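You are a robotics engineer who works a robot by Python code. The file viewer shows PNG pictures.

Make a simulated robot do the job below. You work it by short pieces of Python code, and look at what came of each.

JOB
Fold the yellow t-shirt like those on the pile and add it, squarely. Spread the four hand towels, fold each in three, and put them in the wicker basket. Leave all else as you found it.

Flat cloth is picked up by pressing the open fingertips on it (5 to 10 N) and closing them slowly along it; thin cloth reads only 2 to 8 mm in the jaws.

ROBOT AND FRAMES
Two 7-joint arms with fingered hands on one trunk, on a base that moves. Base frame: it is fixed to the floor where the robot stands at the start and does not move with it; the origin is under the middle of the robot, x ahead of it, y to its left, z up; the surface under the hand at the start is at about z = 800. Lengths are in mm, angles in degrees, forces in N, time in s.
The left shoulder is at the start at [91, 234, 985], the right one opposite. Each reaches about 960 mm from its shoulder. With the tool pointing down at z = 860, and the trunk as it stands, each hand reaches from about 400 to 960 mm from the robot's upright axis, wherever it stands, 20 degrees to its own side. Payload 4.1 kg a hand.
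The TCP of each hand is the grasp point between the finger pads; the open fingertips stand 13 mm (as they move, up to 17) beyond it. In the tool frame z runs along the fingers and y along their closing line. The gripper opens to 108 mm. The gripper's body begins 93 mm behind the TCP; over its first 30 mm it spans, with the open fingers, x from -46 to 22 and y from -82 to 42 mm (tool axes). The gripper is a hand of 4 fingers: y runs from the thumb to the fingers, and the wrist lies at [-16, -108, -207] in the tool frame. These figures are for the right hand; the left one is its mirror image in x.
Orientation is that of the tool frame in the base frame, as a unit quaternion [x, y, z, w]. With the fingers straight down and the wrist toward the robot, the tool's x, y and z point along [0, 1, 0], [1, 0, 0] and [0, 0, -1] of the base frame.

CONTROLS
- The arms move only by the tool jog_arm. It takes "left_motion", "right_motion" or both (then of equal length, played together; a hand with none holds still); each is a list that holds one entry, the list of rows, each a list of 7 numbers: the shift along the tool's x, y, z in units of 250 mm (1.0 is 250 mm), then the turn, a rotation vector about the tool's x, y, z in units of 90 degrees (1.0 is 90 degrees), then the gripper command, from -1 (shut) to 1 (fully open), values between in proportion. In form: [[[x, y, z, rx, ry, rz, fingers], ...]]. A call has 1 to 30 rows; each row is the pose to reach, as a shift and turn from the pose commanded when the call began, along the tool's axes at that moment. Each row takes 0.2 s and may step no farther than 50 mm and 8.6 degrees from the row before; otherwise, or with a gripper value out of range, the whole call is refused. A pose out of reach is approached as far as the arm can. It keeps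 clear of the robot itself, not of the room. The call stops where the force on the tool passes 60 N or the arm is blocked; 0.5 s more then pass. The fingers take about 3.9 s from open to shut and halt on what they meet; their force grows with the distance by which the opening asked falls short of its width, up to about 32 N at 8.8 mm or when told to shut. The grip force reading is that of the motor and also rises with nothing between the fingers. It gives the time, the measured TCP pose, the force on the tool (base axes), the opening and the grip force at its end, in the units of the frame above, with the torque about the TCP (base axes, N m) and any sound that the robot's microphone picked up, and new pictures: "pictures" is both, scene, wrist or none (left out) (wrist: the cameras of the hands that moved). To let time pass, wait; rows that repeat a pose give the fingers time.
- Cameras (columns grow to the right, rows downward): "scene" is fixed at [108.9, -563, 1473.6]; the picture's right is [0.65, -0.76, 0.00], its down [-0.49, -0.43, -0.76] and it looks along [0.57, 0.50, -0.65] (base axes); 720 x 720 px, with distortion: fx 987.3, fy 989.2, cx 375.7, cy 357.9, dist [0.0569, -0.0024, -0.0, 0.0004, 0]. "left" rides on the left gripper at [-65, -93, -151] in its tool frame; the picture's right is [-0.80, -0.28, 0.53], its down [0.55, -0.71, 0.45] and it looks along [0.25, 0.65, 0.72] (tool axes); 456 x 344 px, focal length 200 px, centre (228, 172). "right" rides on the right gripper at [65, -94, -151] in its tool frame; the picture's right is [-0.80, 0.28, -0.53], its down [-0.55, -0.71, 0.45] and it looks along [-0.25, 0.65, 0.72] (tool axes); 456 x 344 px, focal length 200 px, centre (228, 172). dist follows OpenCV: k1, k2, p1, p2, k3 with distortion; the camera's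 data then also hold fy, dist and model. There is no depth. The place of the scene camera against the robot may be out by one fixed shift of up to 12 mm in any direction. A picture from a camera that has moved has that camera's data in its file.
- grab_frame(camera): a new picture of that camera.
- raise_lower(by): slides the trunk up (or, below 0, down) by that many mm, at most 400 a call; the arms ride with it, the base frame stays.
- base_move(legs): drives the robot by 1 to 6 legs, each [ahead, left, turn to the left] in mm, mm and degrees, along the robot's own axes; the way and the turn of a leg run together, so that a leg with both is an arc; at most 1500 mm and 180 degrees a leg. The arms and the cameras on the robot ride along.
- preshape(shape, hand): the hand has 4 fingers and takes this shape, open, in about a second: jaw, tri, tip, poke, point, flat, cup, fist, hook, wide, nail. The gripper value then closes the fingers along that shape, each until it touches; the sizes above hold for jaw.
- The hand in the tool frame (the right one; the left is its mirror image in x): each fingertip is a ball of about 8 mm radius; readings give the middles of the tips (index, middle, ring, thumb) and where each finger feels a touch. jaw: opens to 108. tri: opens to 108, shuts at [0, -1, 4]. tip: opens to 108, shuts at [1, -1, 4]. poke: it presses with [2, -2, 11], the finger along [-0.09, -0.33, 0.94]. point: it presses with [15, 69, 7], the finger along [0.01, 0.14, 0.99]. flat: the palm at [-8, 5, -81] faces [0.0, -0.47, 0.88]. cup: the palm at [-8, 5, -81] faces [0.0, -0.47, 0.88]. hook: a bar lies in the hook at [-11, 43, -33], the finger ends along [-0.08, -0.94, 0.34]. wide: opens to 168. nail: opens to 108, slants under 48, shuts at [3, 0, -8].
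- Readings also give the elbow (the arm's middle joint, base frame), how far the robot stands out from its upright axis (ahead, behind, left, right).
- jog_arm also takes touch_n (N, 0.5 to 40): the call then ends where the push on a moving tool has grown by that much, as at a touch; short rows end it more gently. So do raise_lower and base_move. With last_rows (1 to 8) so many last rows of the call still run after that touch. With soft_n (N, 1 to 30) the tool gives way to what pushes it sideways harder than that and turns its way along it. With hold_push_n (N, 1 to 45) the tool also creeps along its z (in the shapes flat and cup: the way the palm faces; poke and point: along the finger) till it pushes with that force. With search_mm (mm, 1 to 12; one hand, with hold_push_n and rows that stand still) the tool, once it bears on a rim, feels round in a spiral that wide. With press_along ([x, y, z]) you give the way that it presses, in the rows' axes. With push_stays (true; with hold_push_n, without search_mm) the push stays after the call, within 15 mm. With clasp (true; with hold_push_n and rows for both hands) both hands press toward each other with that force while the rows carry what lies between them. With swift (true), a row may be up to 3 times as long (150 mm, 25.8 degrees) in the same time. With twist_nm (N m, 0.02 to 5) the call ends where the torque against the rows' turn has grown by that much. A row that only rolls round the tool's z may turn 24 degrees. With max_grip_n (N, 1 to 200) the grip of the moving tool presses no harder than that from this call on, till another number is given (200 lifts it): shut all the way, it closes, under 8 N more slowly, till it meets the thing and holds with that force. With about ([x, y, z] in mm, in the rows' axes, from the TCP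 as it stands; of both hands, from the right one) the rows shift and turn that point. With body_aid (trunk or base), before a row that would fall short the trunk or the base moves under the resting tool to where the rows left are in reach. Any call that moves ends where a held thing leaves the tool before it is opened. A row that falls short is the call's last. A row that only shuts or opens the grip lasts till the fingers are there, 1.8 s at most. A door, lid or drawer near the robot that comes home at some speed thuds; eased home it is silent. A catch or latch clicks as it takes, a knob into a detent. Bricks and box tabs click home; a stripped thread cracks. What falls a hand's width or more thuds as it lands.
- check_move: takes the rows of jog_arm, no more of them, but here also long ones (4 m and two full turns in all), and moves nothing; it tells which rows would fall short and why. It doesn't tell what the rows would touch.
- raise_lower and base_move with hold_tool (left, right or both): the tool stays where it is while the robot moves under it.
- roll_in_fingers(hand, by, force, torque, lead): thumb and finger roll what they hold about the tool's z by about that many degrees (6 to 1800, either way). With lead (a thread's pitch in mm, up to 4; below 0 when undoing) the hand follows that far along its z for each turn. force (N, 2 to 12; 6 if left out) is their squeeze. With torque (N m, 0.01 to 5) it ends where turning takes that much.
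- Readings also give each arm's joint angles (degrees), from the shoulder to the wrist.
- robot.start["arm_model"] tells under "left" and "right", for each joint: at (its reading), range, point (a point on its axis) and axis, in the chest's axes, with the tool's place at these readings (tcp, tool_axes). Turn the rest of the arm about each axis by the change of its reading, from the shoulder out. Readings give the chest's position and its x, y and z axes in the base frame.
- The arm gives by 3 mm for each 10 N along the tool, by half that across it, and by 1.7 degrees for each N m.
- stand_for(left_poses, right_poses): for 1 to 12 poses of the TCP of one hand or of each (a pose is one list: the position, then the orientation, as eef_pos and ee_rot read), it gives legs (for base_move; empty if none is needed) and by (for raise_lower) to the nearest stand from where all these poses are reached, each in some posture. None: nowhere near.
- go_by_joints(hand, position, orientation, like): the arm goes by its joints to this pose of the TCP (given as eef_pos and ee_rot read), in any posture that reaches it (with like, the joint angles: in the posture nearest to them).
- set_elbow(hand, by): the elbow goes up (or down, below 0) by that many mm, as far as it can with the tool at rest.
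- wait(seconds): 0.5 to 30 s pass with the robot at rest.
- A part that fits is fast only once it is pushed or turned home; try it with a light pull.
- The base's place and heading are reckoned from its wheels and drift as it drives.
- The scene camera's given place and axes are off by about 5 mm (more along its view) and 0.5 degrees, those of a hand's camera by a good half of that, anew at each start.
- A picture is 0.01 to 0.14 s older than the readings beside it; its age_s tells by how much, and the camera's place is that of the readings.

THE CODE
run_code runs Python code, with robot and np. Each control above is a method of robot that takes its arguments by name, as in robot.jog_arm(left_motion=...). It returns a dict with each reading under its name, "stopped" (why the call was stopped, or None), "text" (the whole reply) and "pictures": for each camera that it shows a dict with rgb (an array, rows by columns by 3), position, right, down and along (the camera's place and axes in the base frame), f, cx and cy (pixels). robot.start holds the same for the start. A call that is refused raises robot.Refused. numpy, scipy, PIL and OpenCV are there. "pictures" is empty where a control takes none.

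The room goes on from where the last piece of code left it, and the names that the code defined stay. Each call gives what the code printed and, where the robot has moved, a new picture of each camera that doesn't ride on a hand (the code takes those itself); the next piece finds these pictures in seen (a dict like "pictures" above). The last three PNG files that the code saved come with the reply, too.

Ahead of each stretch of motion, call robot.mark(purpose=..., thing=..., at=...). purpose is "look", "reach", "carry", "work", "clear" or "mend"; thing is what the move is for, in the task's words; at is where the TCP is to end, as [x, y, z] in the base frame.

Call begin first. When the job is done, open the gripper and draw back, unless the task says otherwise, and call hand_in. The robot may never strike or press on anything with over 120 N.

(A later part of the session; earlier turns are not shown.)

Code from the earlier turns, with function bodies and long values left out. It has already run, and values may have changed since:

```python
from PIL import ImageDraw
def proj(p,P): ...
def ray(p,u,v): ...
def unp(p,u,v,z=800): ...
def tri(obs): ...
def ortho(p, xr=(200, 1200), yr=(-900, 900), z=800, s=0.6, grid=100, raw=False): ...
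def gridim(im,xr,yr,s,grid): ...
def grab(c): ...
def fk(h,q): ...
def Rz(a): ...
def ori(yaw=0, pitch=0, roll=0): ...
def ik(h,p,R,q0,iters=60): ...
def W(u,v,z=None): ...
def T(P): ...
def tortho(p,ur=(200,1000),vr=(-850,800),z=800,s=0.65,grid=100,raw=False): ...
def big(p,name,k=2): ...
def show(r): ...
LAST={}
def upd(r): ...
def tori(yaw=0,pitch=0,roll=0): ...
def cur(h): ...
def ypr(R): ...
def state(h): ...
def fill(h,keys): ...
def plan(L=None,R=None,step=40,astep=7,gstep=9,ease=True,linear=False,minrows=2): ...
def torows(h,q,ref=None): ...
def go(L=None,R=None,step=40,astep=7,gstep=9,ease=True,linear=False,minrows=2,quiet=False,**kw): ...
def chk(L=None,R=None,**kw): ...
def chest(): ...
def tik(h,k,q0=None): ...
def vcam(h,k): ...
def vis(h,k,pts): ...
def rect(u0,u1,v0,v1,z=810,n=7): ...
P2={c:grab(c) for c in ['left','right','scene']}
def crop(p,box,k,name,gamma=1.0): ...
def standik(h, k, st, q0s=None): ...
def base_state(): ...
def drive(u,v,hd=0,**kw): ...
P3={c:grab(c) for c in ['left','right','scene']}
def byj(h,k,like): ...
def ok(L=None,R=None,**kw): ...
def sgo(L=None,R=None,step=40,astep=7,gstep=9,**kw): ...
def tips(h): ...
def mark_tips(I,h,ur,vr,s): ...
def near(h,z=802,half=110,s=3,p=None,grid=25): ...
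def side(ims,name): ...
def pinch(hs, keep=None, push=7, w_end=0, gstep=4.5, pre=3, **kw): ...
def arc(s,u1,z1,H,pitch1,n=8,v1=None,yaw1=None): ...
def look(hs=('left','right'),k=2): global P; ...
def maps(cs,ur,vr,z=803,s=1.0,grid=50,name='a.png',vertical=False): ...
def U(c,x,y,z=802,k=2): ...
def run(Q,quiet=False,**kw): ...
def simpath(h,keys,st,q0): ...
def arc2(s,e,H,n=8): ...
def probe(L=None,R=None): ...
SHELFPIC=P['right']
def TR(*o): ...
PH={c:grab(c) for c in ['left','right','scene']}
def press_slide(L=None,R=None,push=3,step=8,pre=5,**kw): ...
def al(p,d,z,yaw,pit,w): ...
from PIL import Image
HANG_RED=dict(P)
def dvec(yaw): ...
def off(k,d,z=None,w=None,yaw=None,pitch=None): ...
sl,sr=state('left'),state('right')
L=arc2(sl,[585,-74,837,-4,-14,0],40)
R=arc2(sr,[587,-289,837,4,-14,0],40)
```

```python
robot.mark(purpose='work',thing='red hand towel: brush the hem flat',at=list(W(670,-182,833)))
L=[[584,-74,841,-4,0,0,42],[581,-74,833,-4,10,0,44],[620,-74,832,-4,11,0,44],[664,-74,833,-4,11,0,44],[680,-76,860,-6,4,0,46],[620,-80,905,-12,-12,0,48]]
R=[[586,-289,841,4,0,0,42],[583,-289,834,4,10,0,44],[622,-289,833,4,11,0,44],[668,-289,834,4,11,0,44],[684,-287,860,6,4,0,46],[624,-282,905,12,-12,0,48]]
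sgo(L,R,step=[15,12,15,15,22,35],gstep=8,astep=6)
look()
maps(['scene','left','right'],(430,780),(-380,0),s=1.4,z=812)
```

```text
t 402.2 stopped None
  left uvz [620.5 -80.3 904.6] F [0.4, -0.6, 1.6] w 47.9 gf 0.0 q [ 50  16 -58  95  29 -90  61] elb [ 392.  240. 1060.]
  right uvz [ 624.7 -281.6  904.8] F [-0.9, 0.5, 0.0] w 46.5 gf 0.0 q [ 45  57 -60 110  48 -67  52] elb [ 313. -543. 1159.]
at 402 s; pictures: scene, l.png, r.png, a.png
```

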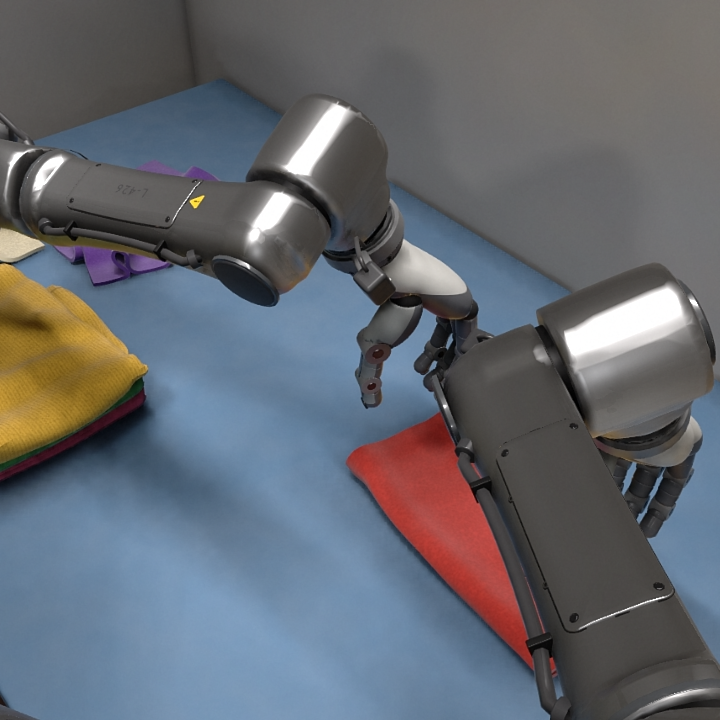

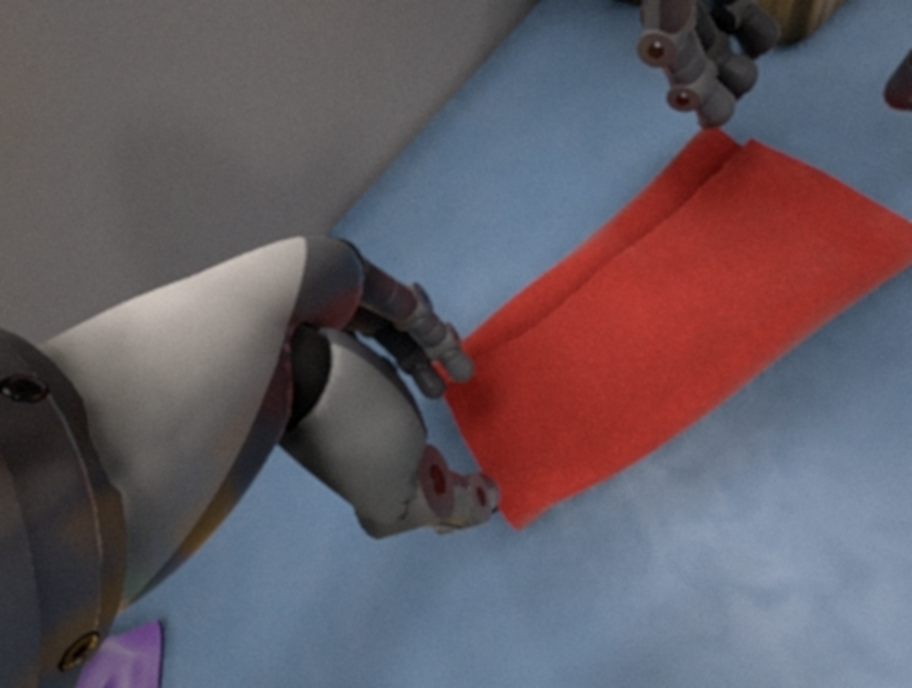

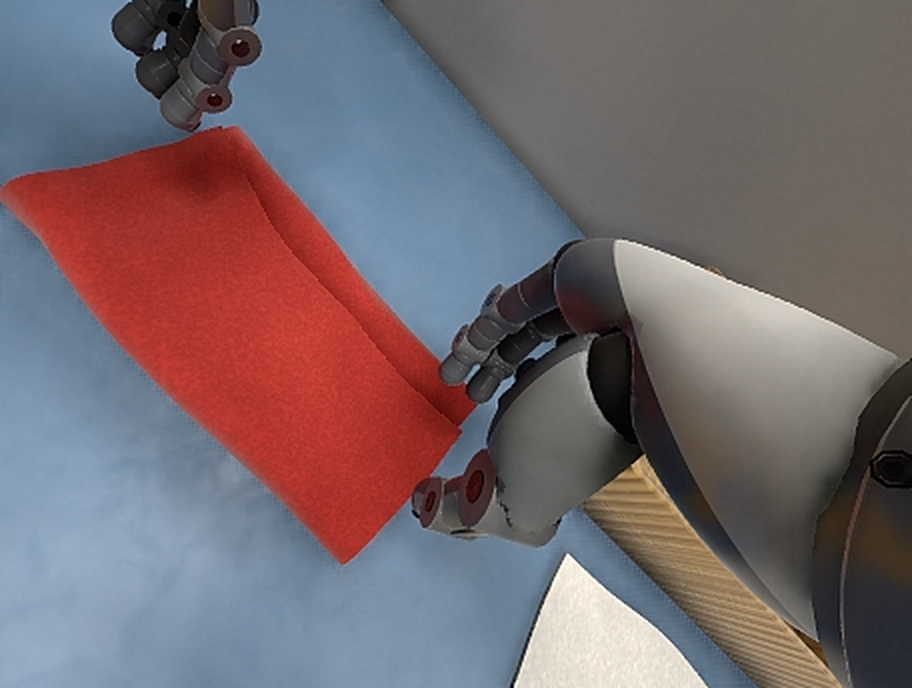

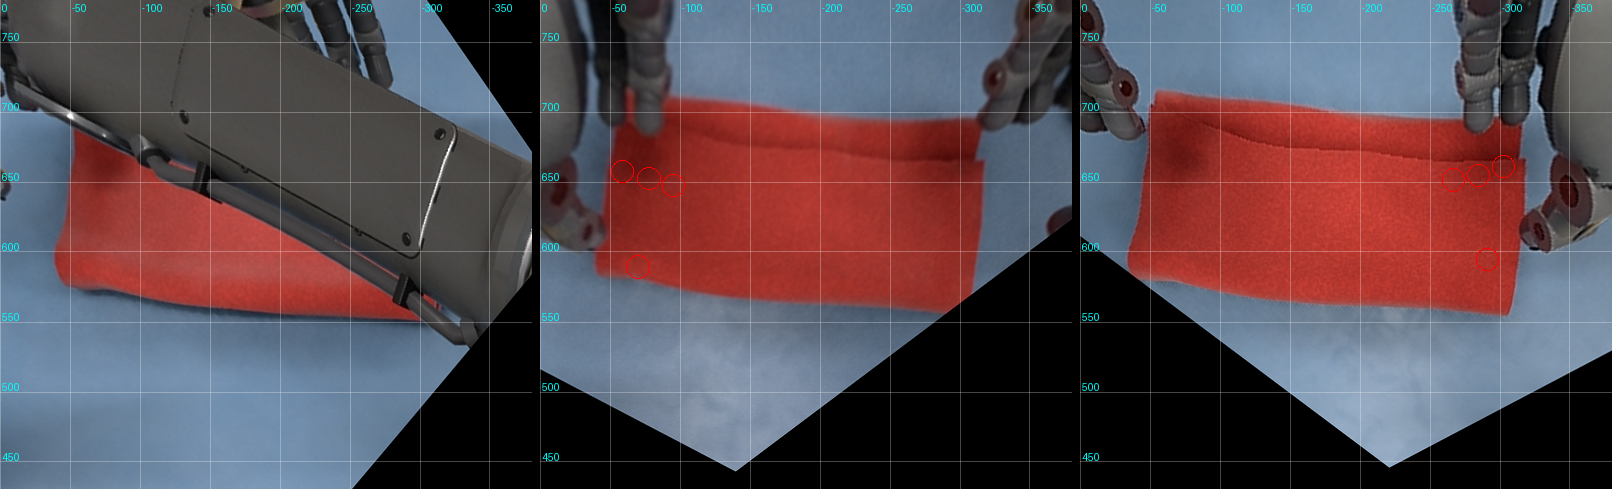

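```python
cands={}
for n in ['P0','P1','P2','P3','PH','PILEPIC','SHELFPIC','HANG_RED']:
    g=globals()[n]
    if isinstance(g,dict) and 'rgb' in g: cands[n]=g
    elif isinstance(g,dict):
        for c,p in g.items():
            if isinstance(p,dict) and 'rgb' in p and c!='scene': cands[n+':'+c]=p
print(list(cands))
ims=[]
for n,p in cands.items():
    I=Image.fromarray(p['rgb']).resize((456,344)); ImageDraw.Draw(I).text((5,5),n+str(T(p['position']).round()),fill=(255,255,0)); ims.append(I)
nr=(len(ims)+3)//4
I=Image.new('RGB',(456*4,344*nr))
for i,im in enumerate(ims): I.paste(im,(456*(i%4),344*(i//4)))
I.save('a.png')
```

```text
['P0:left', 'P0:right', 'P1:left', 'P1:right', 'P2:left', 'P2:right', 'P3:left', 'P3:right', 'PH:left', 'PH:right', 'PILEPIC', 'SHELFPIC', 'HANG_RED:left', 'HANG_RED:right']
at 402 s; pictures: a.png
```

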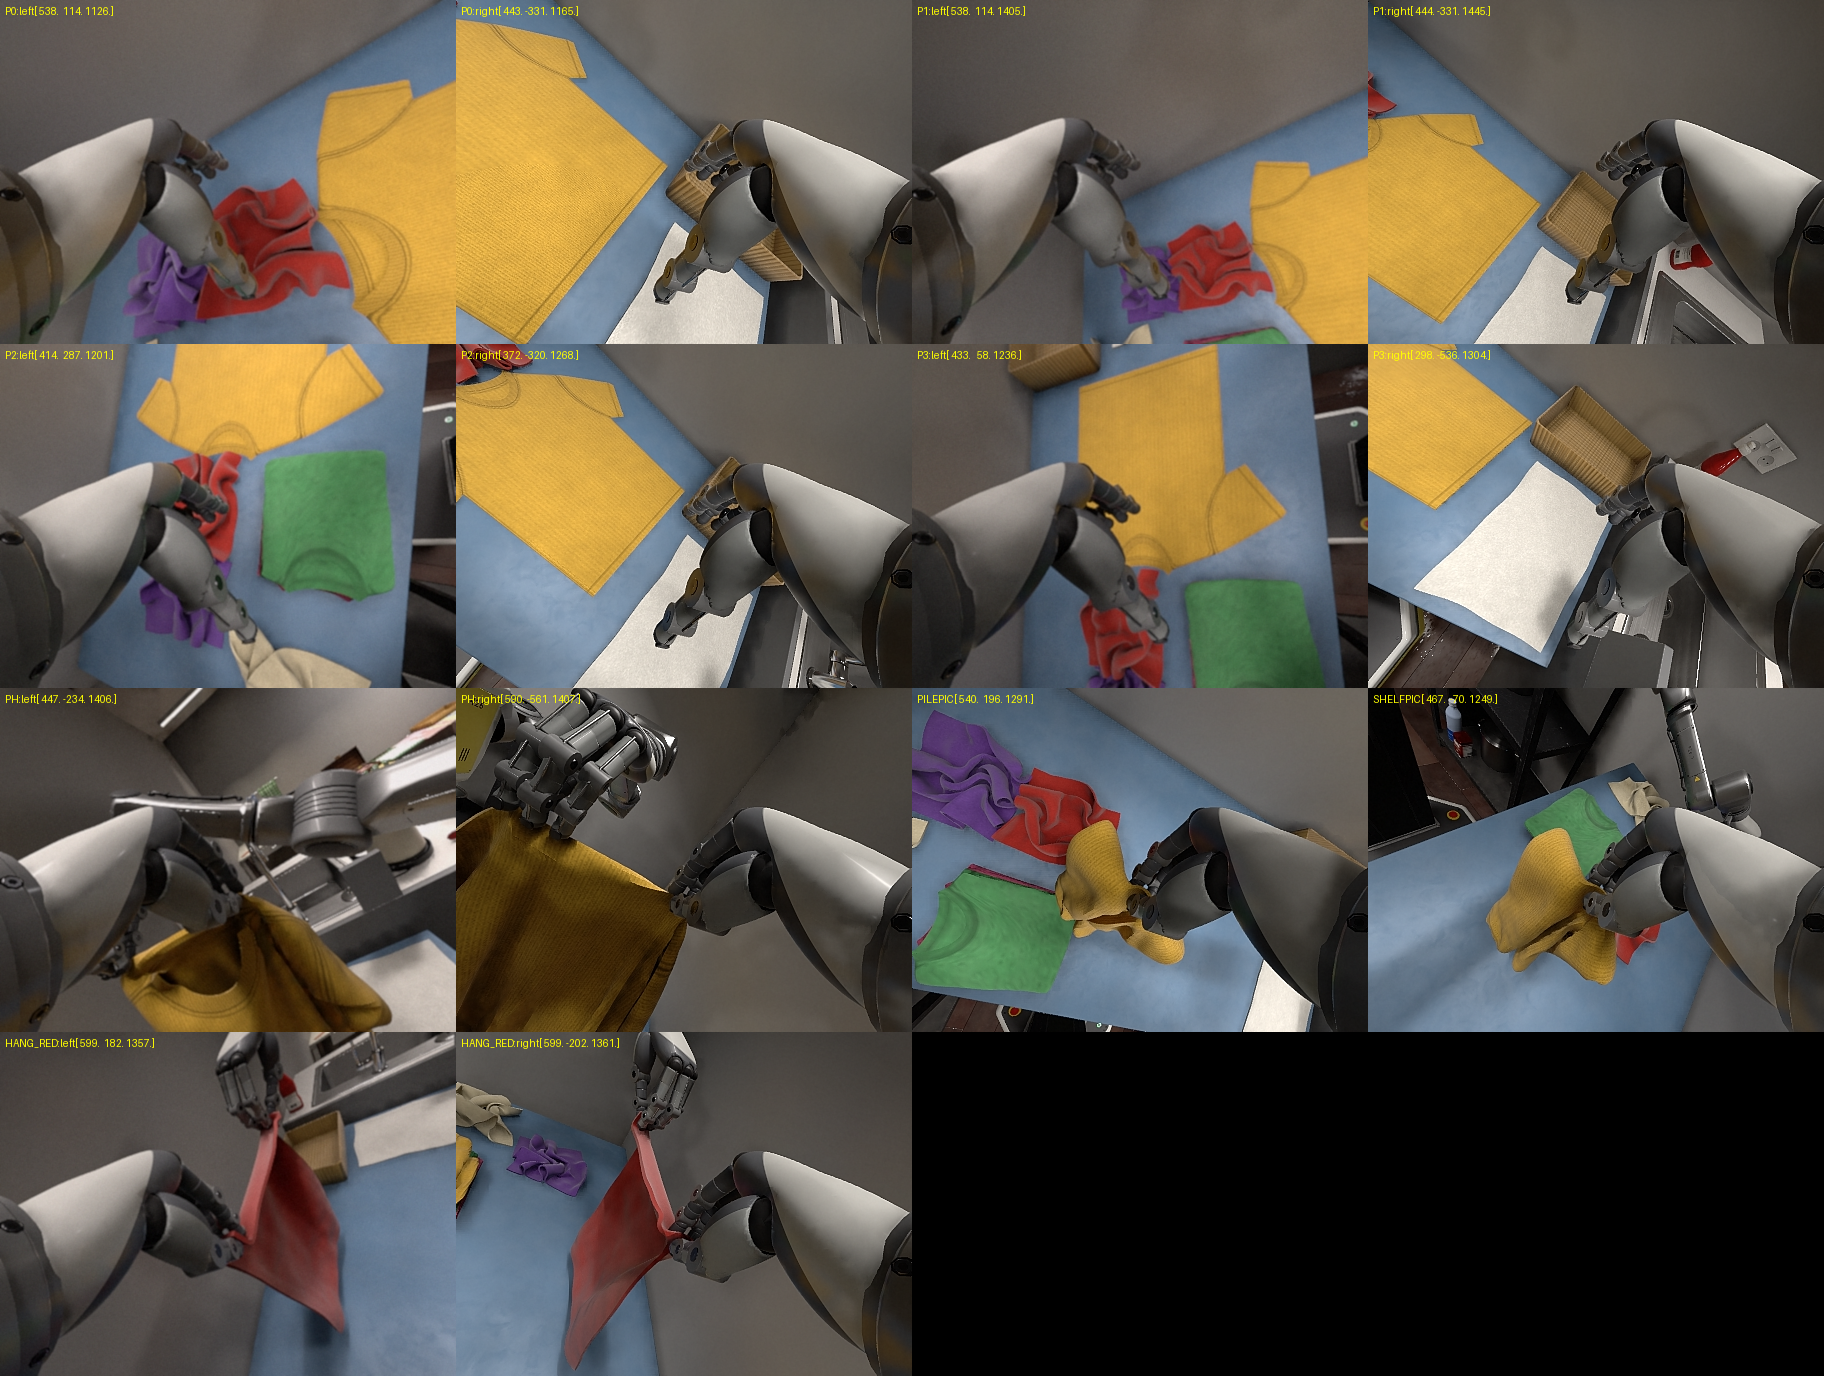

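```python
crop(PH['left'],(180,0,456,300),3,'a.png',0.7); crop(HANG_RED['left'],(256,0,456,150),4,'b.png',0.7); crop(P2['right'],(300,220,456,344),4,'c.png',0.7)
side([Image.open('b.png'),Image.open('c.png')],'b.png')
crop(P3['right'],(100,20,456,344),3,'c.png',0.7)
```

```text
at 402 s; pictures: a.png, b.png, c.png
```

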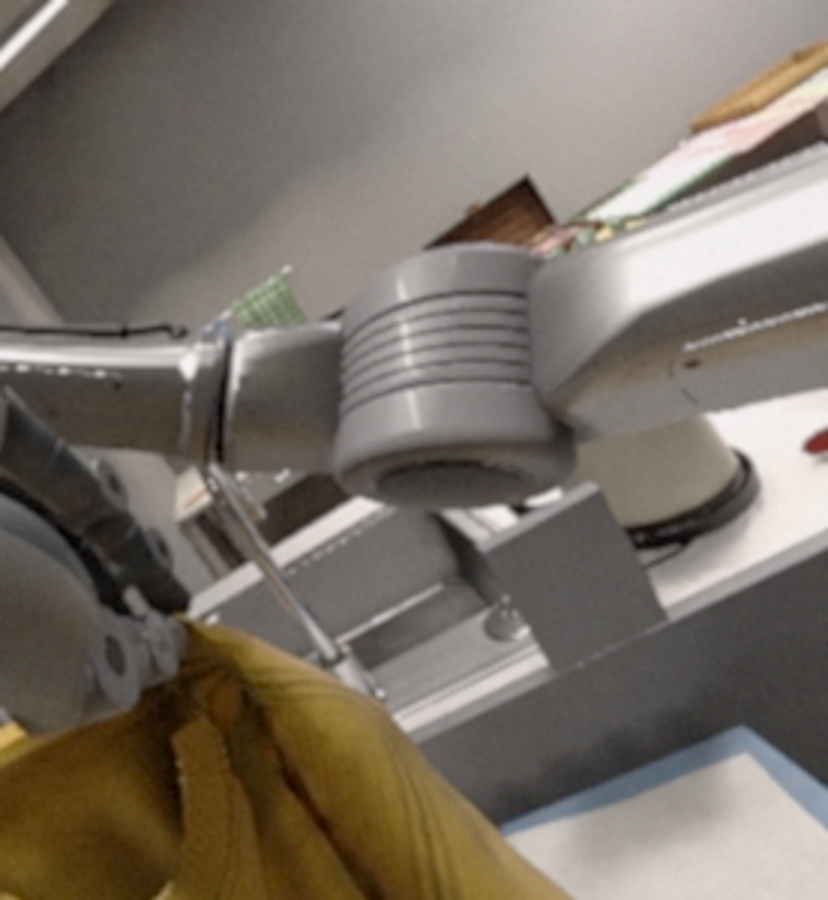

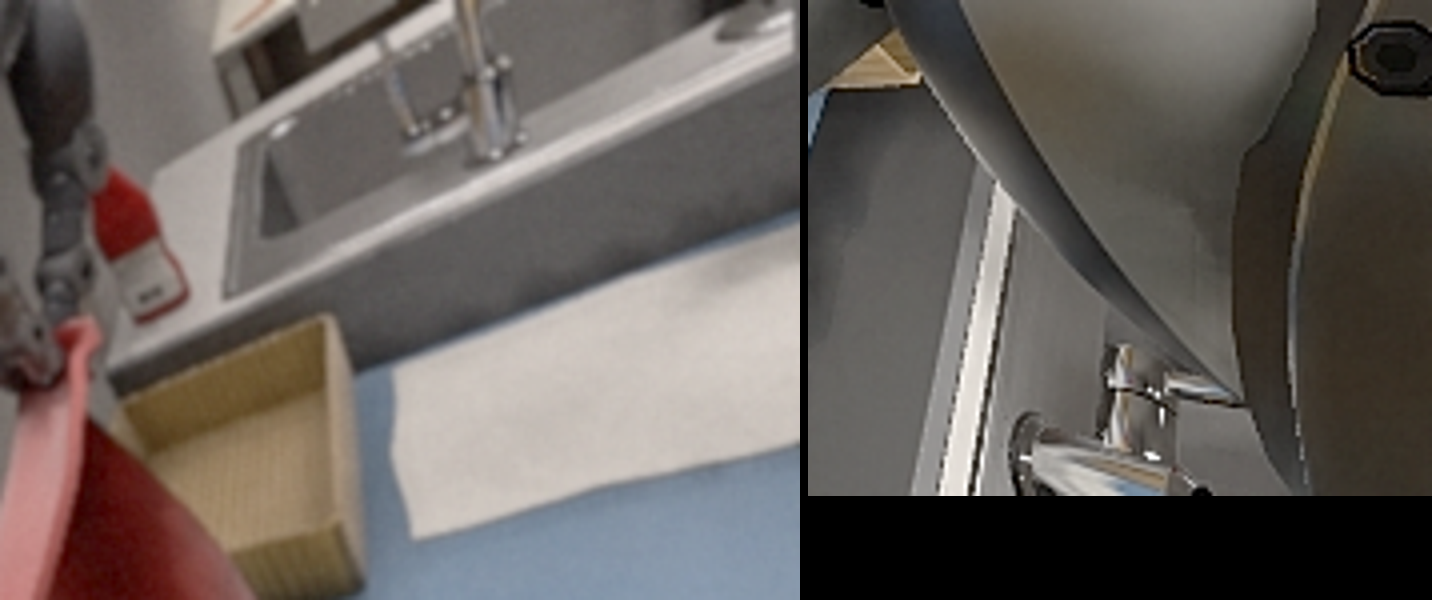

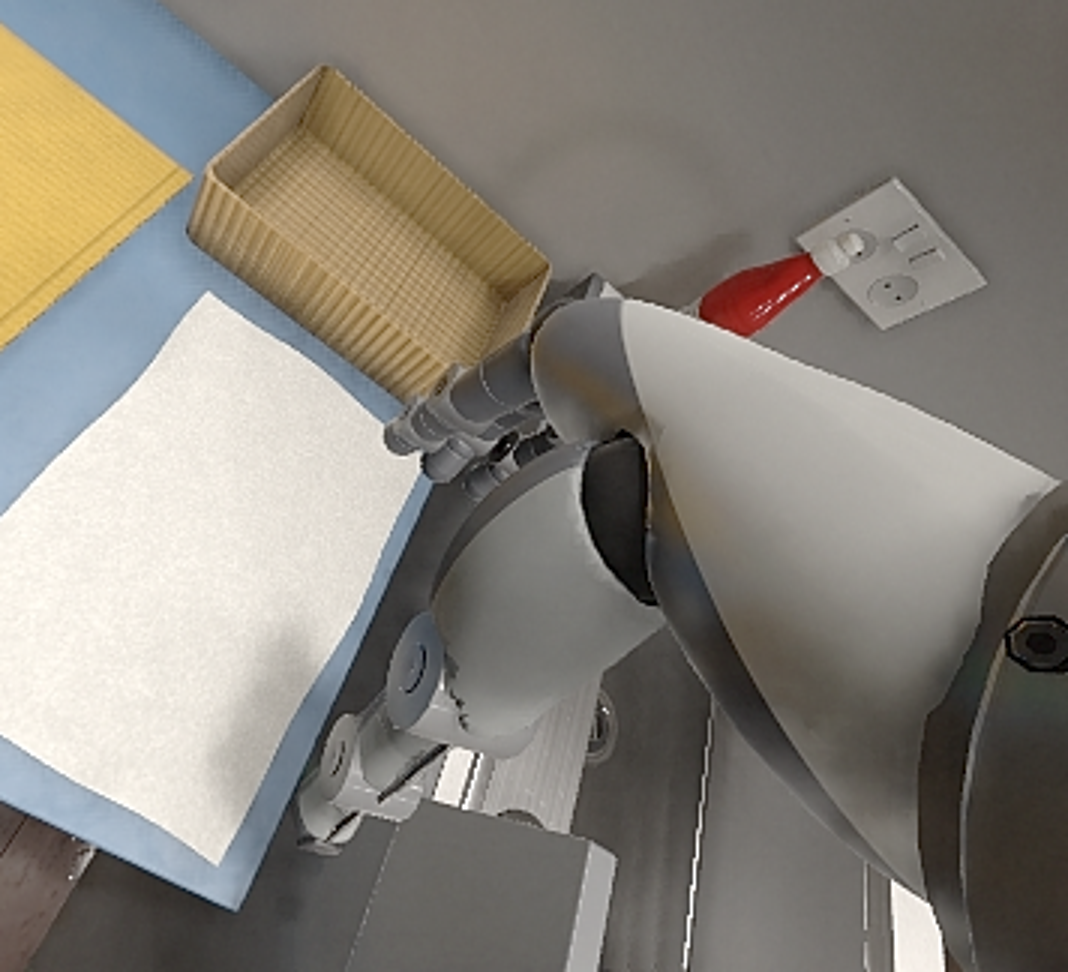

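```python
def TP(*o):
    X,e=tri(list(o)); return T(X).round(),np.round(e,1)
ph=PH['left']; hr=HANG_RED['left']; p2=P2['right']; p3=P3['right']
f1=lambda x,y:(ph,180+x/3,y/3); f2=lambda x,y:(hr,256+x/4,y/4); f3=lambda x,y:(p2,300+(x-808)/4,220+y/4); f4=lambda x,y:(p3,100+x/3,20+y/3)
print('tap base',TP(f2(495,152),f3(1020,455)),TP(f2(495,152),f1(368,698)))
print('plate top far',TP(f1(487,550),f4(588,842)),'plate bottom far',TP(f1(555,670),f4(400,822)))
print('soap',TP(f1(507,625),f2(755,22)))
print('bottle',TP(f2(150,305),f2(150,305)[:1]+(256+150/4,305/4)) if 0 else '')
print('table corner',TP(f1(743,728),f4(236,910)))
for z in (900,1000,1100,1200): print(z,'tap top ray',T(unp(ph,180+210/3,465/3,z)).round(),'kettle',T(unp(ph,180+690/3,520/3,z)).round(),'plate near top',T(unp(ph,180+598/3,485/3,z)).round())
print('basket rim',TP(f2(330,316),f4(455,368)),[T(unp(p3,100+x/3,20+y/3,895)).round() for x,y in [(326,66),(550,268),(208,170)]])
print(TP(f2(365,588),f4(188,235)))
```

```text
tap base (array([ 533., -857.,  905.]), array([1.1, 1.1])) (array([ 533., -888.,  893.]), array([1.7, 1.7]))
plate top far (array([ 347., -777., 1063.]), array([0.5, 0.5])) plate bottom far (array([ 340., -790.,  889.]), array([10.8, 10.8]))
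soap (array([ 349., -883.,  896.]), array([2.9, 2.9]))
bottle 
table corner (array([ 242., -741.,  787.]), array([3.8, 3.8]))
900 tap top ray [  707. -2445.   900.] kettle [ 136. -892.  900.] plate near top [  141. -1040.   900.]
1000 tap top ray [  655. -2008.  1000.] kettle [ 197. -762. 1000.] plate near top [ 202. -881. 1000.]
1100 tap top ray [  604. -1571.  1100.] kettle [ 259. -632. 1100.] plate near top [ 262. -722. 1100.]
1200 tap top ray [  553. -1134.  1200.] kettle [ 320. -502. 1200.] plate near top [ 322. -562. 1200.]
basket rim (array([ 687., -674.,  906.]), array([3.5, 3.5])) [array([ 919., -403.,  895.]), array([ 912., -729.,  895.]), array([ 696., -398.,  895.])]
(array([ 701., -398.,  802.]), array([0.4, 0.4]))
at 402 s; pictures: none, as the robot has not moved
```

```python
crop(P2['left'],(376,40,456,230),5,'a.png',0.5); crop(P3['left'],(376,40,456,230),5,'b.png',0.5); crop(SHELFPIC,(0,0,260,230),4,'c.png',0.5)
side([Image.open('a.png'),Image.open('b.png')],'a.png')
print(robot.start['text'])
```

```text
time: 0.0
left_eef_pos: [642.8, 94.6, 974.8]
left_ee_rot: [0.707, 0.707, 0.0, -0.001]
left_force: [0.0, 0.0, 0.0]
left_torque: [0.0, 0.0, 0.0]
left_grip_width: 107.5
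left_finger_force: 0.0
left_shape: jaw
left_fingertips: [[-8.5, 60.6, 4.8], [9.8, 62.7, 4.1], [27.9, 61.7, -0.2], [6.3, -60.9, 2.1]]
left_joint angles: [77.1, 38.1, -36.1, 113.2, 56.7, -115.5, 69.2]
left_elbow: [452.0, 365.0, 966.0]
right_eef_pos: [480.8, -461.2, 1013.1]
right_ee_rot: [0.708, 0.707, 0.001, -0.001]
right_force: [0.0, 0.0, 0.0]
right_torque: [0.0, 0.0, 0.0]
right_grip_width: 107.8
right_finger_force: 0.0
right_shape: jaw
right_fingertips: [[9.1, 61.2, 4.3], [-10.1, 62.4, 4.0], [-27.9, 61.9, 0.3], [-6.8, -60.7, 2.6]]
right_joint angles: [17.7, 94.2, 23.6, 124.3, 93.2, -92.1, 40.5]
right_elbow: [127.0, -616.0, 1022.0]
trunk travel left (down, up): [-475.0, 465.0]
robot x, y, heading: [0.6, -1.8, -0.5]
stands out: [720.0, 290.0, 440.0, 690.0]
chest position: [3.4, -1.4, 968.1]
chest axes: [[1.0, 0.0, -0.0035], [0.0, 1.0, 0.0015], [0.0035, -0.0015, 1.0]]
at 402 s; pictures: b.png, c.png, a.png
```

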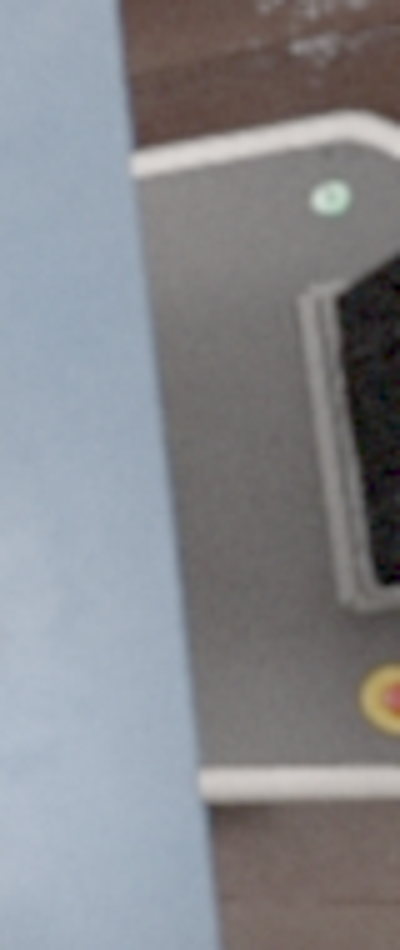

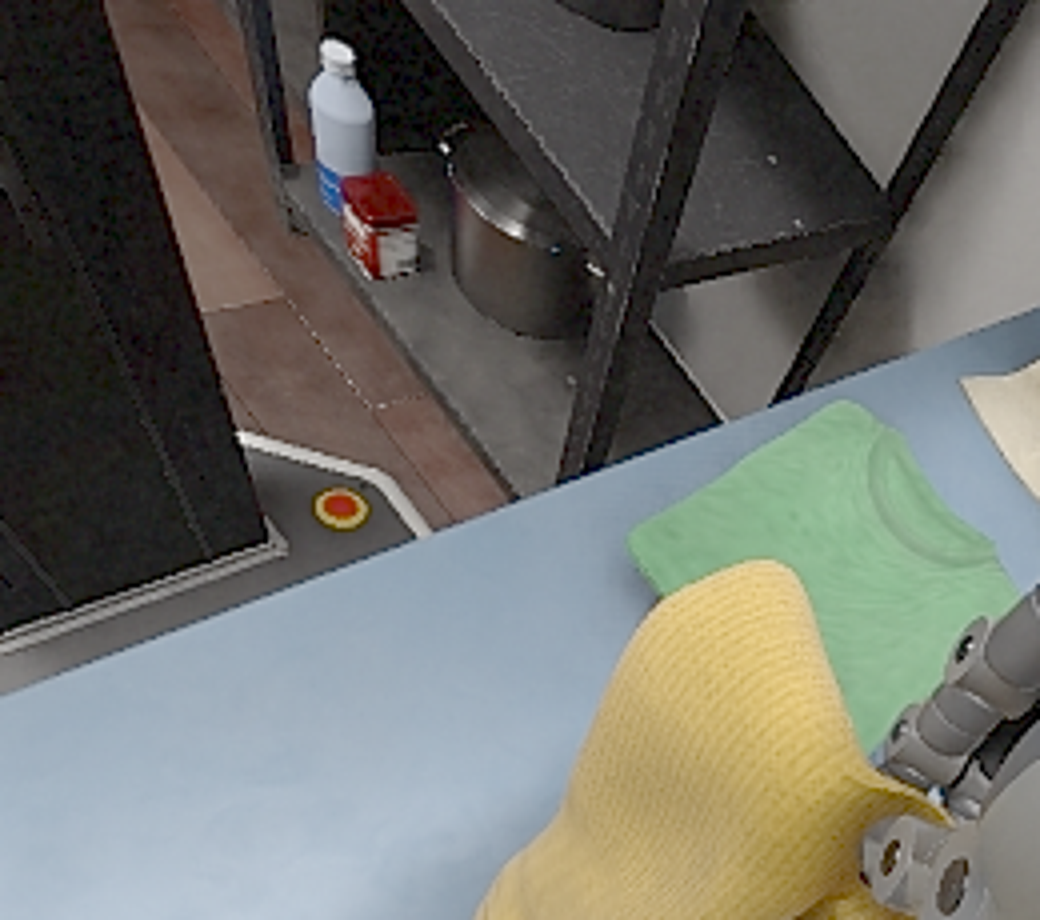

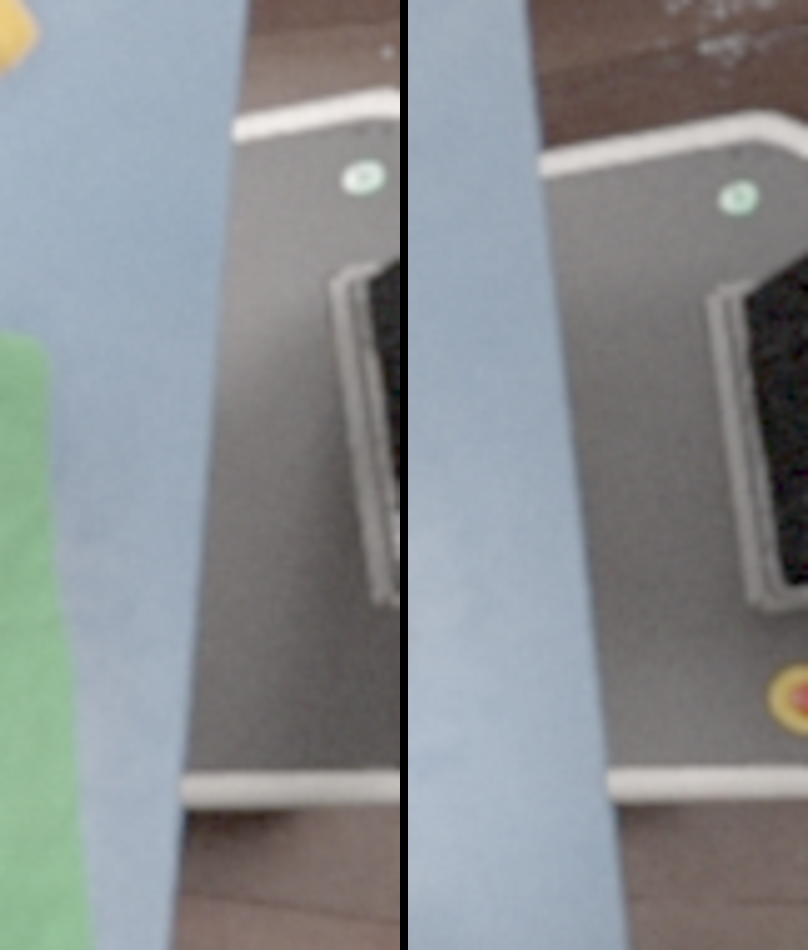

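```python
p=P3['left']
for z in (150,200,250,300): print(z,'col',T(unp(p,376+380/5,40+590/5,z)).round(),T(unp(p,376+340/5,40+297/5,z)).round(),'sides',T(unp(p,376+300/5,40+800/5,z)).round(),T(unp(p,376+350/5,40+112/5,z)).round())
qL=LAST['left_joint angles']; qR=LAST['right_joint angles']
for st in [(90,-330,-10,1400),(110,-330,-12,1283),(60,-300,-10,1283),(120,-260,-18,1283)]:
    print(st)
    simpath('left',[[800,-440,1040,-12,0,0],[855,-465,930,-12,5,0],[775,-465,835,-12,0,0]],st,qL)
    simpath('right',[[800,-636,1040,12,0,0],[855,-661,930,12,5,0],[775,-661,835,12,0,0]],st,qR)
```

```text
150 col [-152.  -54.  150.] [-155. -306.  150.] sides [-82. 116. 150.] [-179. -467.  150.]
200 col [-125.  -49.  200.] [-127. -289.  200.] sides [-58. 114. 200.] [-151. -442.  200.]
250 col [-98. -44. 250.] [-100. -272.  250.] sides [-35. 111. 250.] [-123. -418.  250.]
300 col [-71. -38. 300.] [ -73. -255.  300.] sides [-11. 108. 300.] [ -95. -394.  300.]
(90, -330, -10, 1400)
   left [ 800 -440 1040  -12    0    0] [ 51  20 -56  86  21 -80  64] 0 [ 534. -108. 1191.]
   left [ 855 -465  930  -12    5    0] [ 51  10 -62  57  12 -55  67] 0 [ 517. -168. 1174.]
   left [ 775 -465  835  -12    0    0] [ 43   7 -65  57   8 -54  71] 0 [ 474. -166. 1127.]
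   right [ 800 -636 1040   12    0    0] [ 53  44 -61  89  47 -53  38] 0 [ 391. -825. 1265.]
   right [ 855 -661  930   12    5    0] [ 51  33 -64  61  47 -33  27] 0 [ 411. -764. 1218.]
   right [ 775 -661  835   12    0    0] [ 42  33 -65  65  39 -32  31] 0 [ 364. -772. 1170.]
(110, -330, -12, 1283)
   left [ 800 -440 1040  -12    0    0] [ 57  24 -49 100  27 -95  64] 0 [ 587. -108. 1115.]
   left [ 855 -465  930  -12    5    0] [ 53  19 -56  81  17 -74  65] 0 [ 567. -131. 1082.]
   left [ 775 -465  835  -12    0    0] [ 44  17 -61  84  12 -75  70] 0 [ 526. -121. 1029.]
   right [ 800 -636 1040   12    0    0] [ 61  49 -57  99  55 -64  39] 0 [ 405. -849. 1206.]
   right [ 855 -661  930   12    5    0] [ 55  40 -60  80  48 -47  31] 0 [ 412. -815. 1147.]
   right [ 775 -661  835   12    0    0] [ 45  42 -62  87  40 -46  37] 0 [ 362. -831. 1100.]
(60, -300, -10, 1283)
   left [ 800 -440 1040  -12    0    0] [ 63  18 -51  83  29 -87  60] 0 [ 540. -118. 1142.]
   left [ 855 -465  930  -12    5    0] [ 61  10 -57  60  21 -65  61] 0 [ 520. -160. 1115.]
   left [ 775 -465  835  -12    0    0] [ 51   9 -61  66  16 -67  66] 0 [ 485. -144. 1056.]
   right [ 800 -636 1040   12    0    0] [ 63  48 -57  87  60 -60  30] 0 [ 381. -804. 1216.]
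   right [ 855 -661  930   12    5    0] [ 59  38 -60  66  58 -43  20] 0 [ 398. -759. 1162.]
   right [ 775 -661  835   12    0    0] [ 49  41 -61  75  49 -42  27] 0 [ 348. -784. 1113.]
(120, -260, -18, 1283)
   left [ 800 -440 1040  -12    0    0] [ 57  23 -49  98  26 -98  69] 0 [ 617.  -98. 1115.]
   left [ 855 -465  930  -12    5    0] [ 54  18 -57  79  16 -77  70] 0 [ 597. -116. 1085.]
   left [ 775 -465  835  -12    0    0] [ 45  16 -61  81  11 -78  75] 0 [ 557. -108. 1032.]
   right [ 800 -636 1040   12    0    0] [ 64  46 -58  91  61 -60  28] 0 [ 378. -794. 1213.]
   right [ 855 -661  930   12    5    0] [ 59  37 -61  71  58 -43  18] 0 [ 397. -752. 1158.]
   right [ 775 -661  835   12    0    0] [ 49  40 -63  79  49 -43  24] 0 [ 345. -772. 1110.]
at 402 s; pictures: none, as the robot has not moved
```

```python
robot.mark(purpose='reach',thing='folded red hand towel, near fold',at=list(W(598,-175,825)))
L=[[612,-80,865,-9,2,0,50],[610,-79,829,-8,5,0,50]]
R=[[598,-273,865,2,2,0,50],[592,-271,829.5,0,5,0,50]]
sgo(L,R,step=[30,15])
r=pinch(['left','right'],keep={'left':0.8,'right':0.8},push=7,pre=3,max_grip_n=18)
look(); 
print(state('left').round(),state('right').round())
```

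```text
t 403.9 stopped None
  left uvz [609.  -79.4 829.3] F [-0.2, -0.9, 0.9] w 49.6 gf 0.0 q [ 40  16 -68  94   2 -76  73] elb [ 337.  259. 1004.]
  right uvz [ 592.2 -271.   829.7] F [0.7, 0.9, 1.2] w 48.2 gf 0.0 q [ 26  51 -60 112   8 -63  74] elb [ 238. -536. 1065.]
t 407.8 stopped None
  left uvz [627.8 -82.1 819.2] F [-2.5, -0.3, 6.6] w 15.4 gf 17.9 q [ 41  15 -67  88   3 -73  73] elb [ 342.  250. 1007.]
  right uvz [ 610.5 -270.   820.1] F [-3.8, 1.2, 9.0] w 13.4 gf 17.6 q [ 28  49 -59 108   8 -61  73] elb [ 247. -525. 1060.]
['left_fingertips: [[-8.2, 13.6, 4.2], [10.2, 15.2, 3.7], [28.2, 11.9, 0.9], [-1.2, -9.9, 1.4]]', 'right_fingertips: [[7.8, 12.7, 4.5], [-9.6, 14.1, 4.0], [-27.6, 10.7, 1.8], [0.7, -9.5, 1.3]]']
[628. -82. 819.  -8.   5.  -0.   0.] [ 611. -270.  820.    0.    5.   -0.    0.]
at 408 s; pictures: scene, l.png, r.png
```

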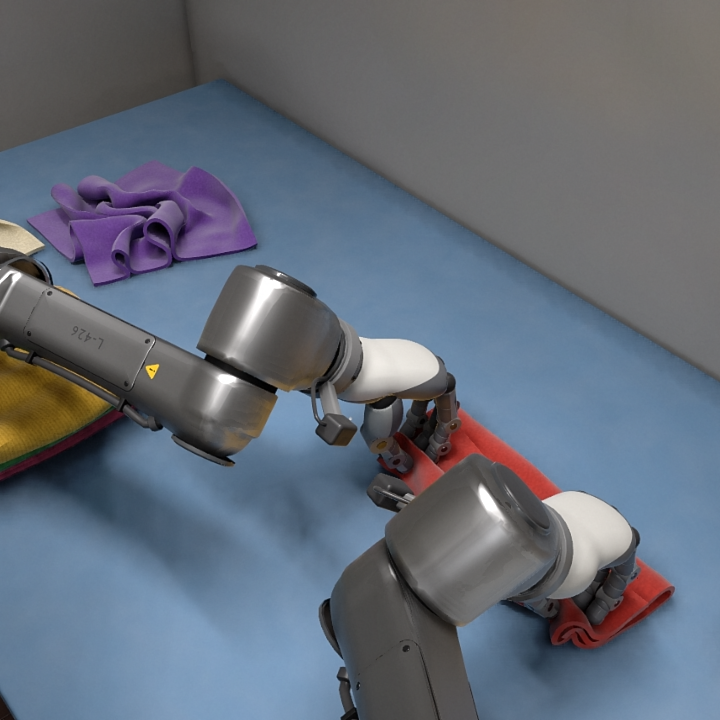

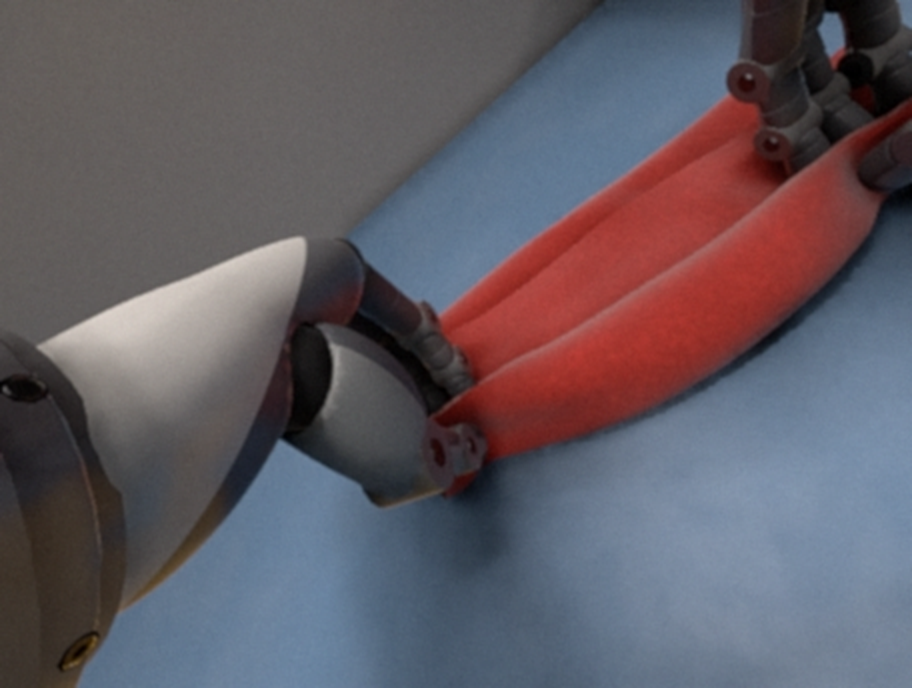

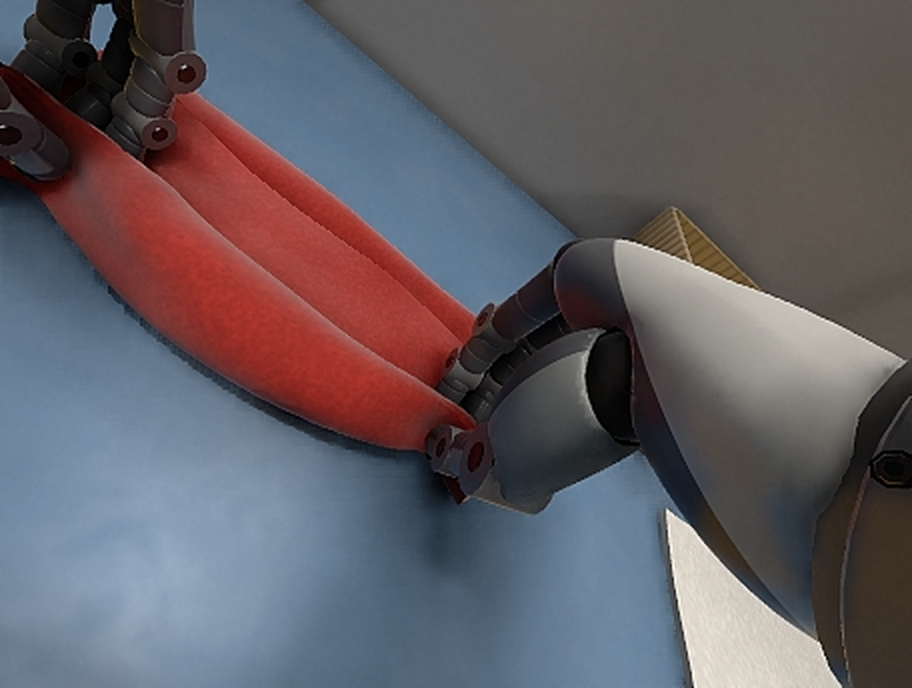

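```python
robot.mark(purpose='carry',thing='folded red hand towel to the wicker basket',at=list(W(775,-563,835)))
L=[[634,-82,850,-8,5,0],[690,-80,915,-6,8,0],[735,-84,950,-4,10,0]]
R=[[619,-270,851,1,5,0],[694,-269,915,9,8,0],[761,-271,950,16,10,0]]
sgo(L,R,step=[14,28,30])
r=upd(robot.raise_lower(by=110)); show(r)
look()
print(base_state())
```

```text
t 410.4 stopped None
  left uvz [735.3 -84.8 951.3] F [0.4, -1.1, -2.2] w 10.1 gf 18.4 q [ 54  14 -59  83  10 -77  68] elb [ 406.  220. 1078.]
  right uvz [ 760.5 -272.1  951.6] F [0.7, 2.1, 0.5] w 7.6 gf 18.0 q [ 49  52 -59  95  36 -46  48] elb [ 340. -516. 1156.]
t 412.3 stopped None
  left uvz [ 736.1  -85.  1060.2] F [0.1, -0.9, -0.1] w 10.1 gf 18.2 q [ 54  14 -60  83  10 -76  69] elb [ 407.  223. 1191.]
  right uvz [ 761.8 -272.3 1060.2] F [0.1, 0.7, -0.3] w 7.6 gf 18.0 q [ 49  52 -59  95  36 -46  48] elb [ 341. -515. 1265.]
[-2.53144537e+00 -2.84339899e+01 -3.30593205e-01  1.39460000e+03]
at 412 s; pictures: scene, l.png, r.png
```

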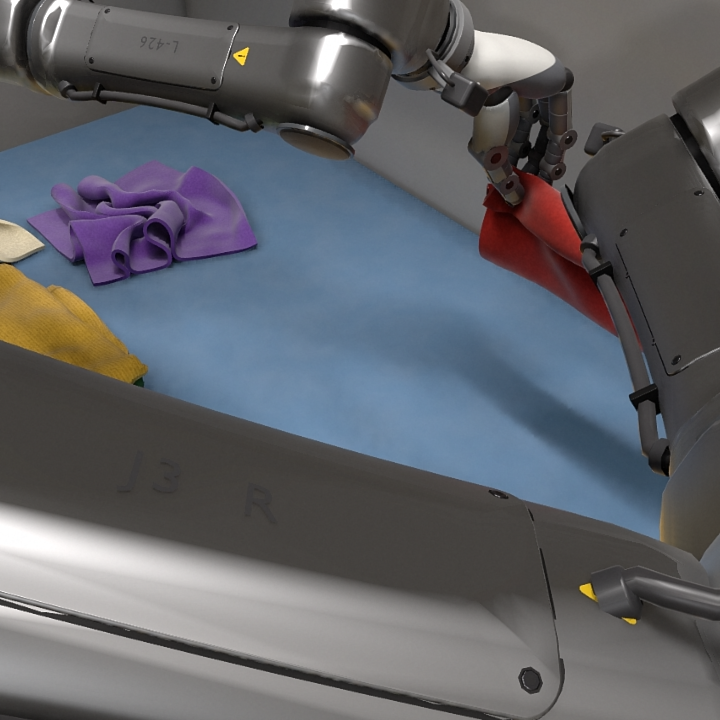

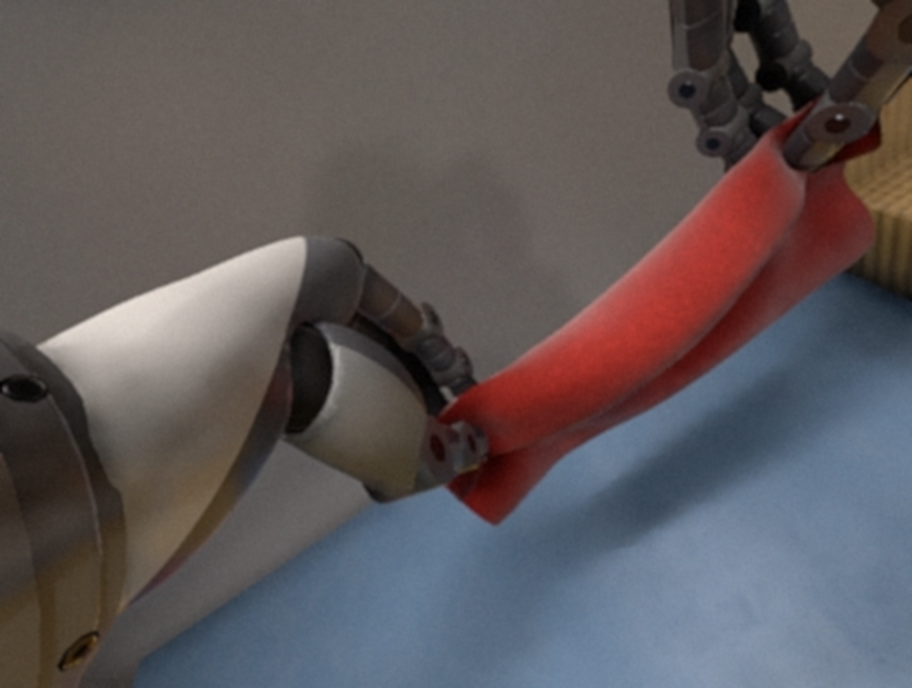

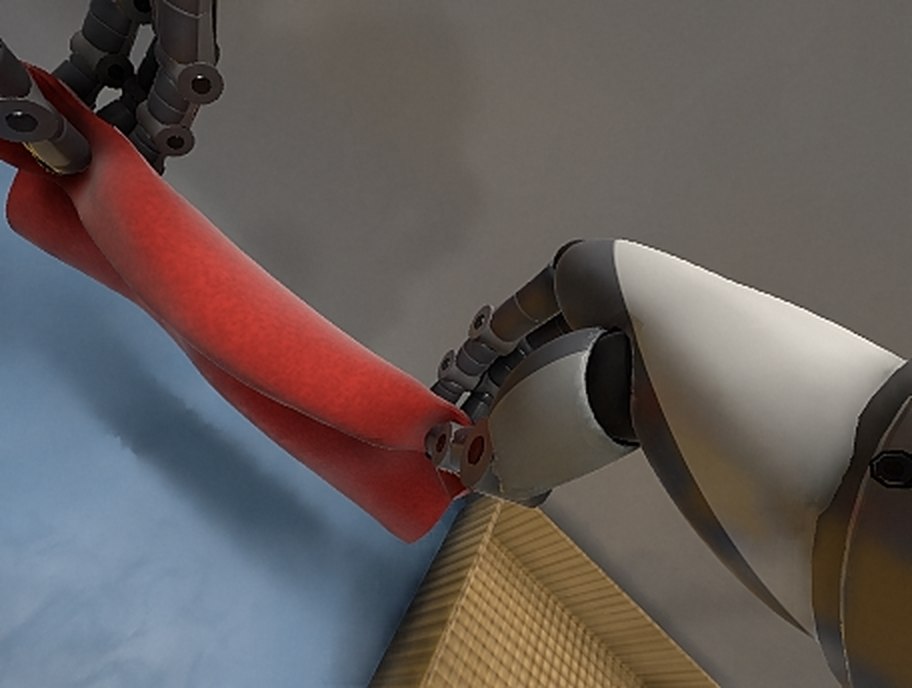

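```python
r=drive(68,-308,-8)
print(r['text'][:200])
look()
maps(['left','right'],(620,980),(-780,-340),s=1.8,z=895)
```

```text
t 415.3 stopped None
  left uvz [ 795.8 -457.1 1061.1] F [0.4, -2.0, 0.2] w 10.1 gf 17.6 q [ 54  14 -60  83  10 -77  69] elb [ 511. -109. 1191.]
  right uvz [ 796.1 -646.2 1061.1] F [-0.7, 1.1, -0.5] w 5.9 gf 18.3 q [ 49  52 -59  95  36 -46  48] elb [ 346. -832. 1266.]
base [  71.8 -299.4   -8.  1394.6]
time: 415.3
left_eef_pos: [715.5, -574.7, 1061.1]
left_ee_rot: [0.819, 0.567, 0.052, 0.07]
left_force: [0.4, -2.0, 0.2]
left_torque: [0.41, -0.06, 0.38]
left_grip_width: 10.1
left_finger_force: 17.6
l
at 415 s; pictures: scene, l.png, r.png, a.png
```

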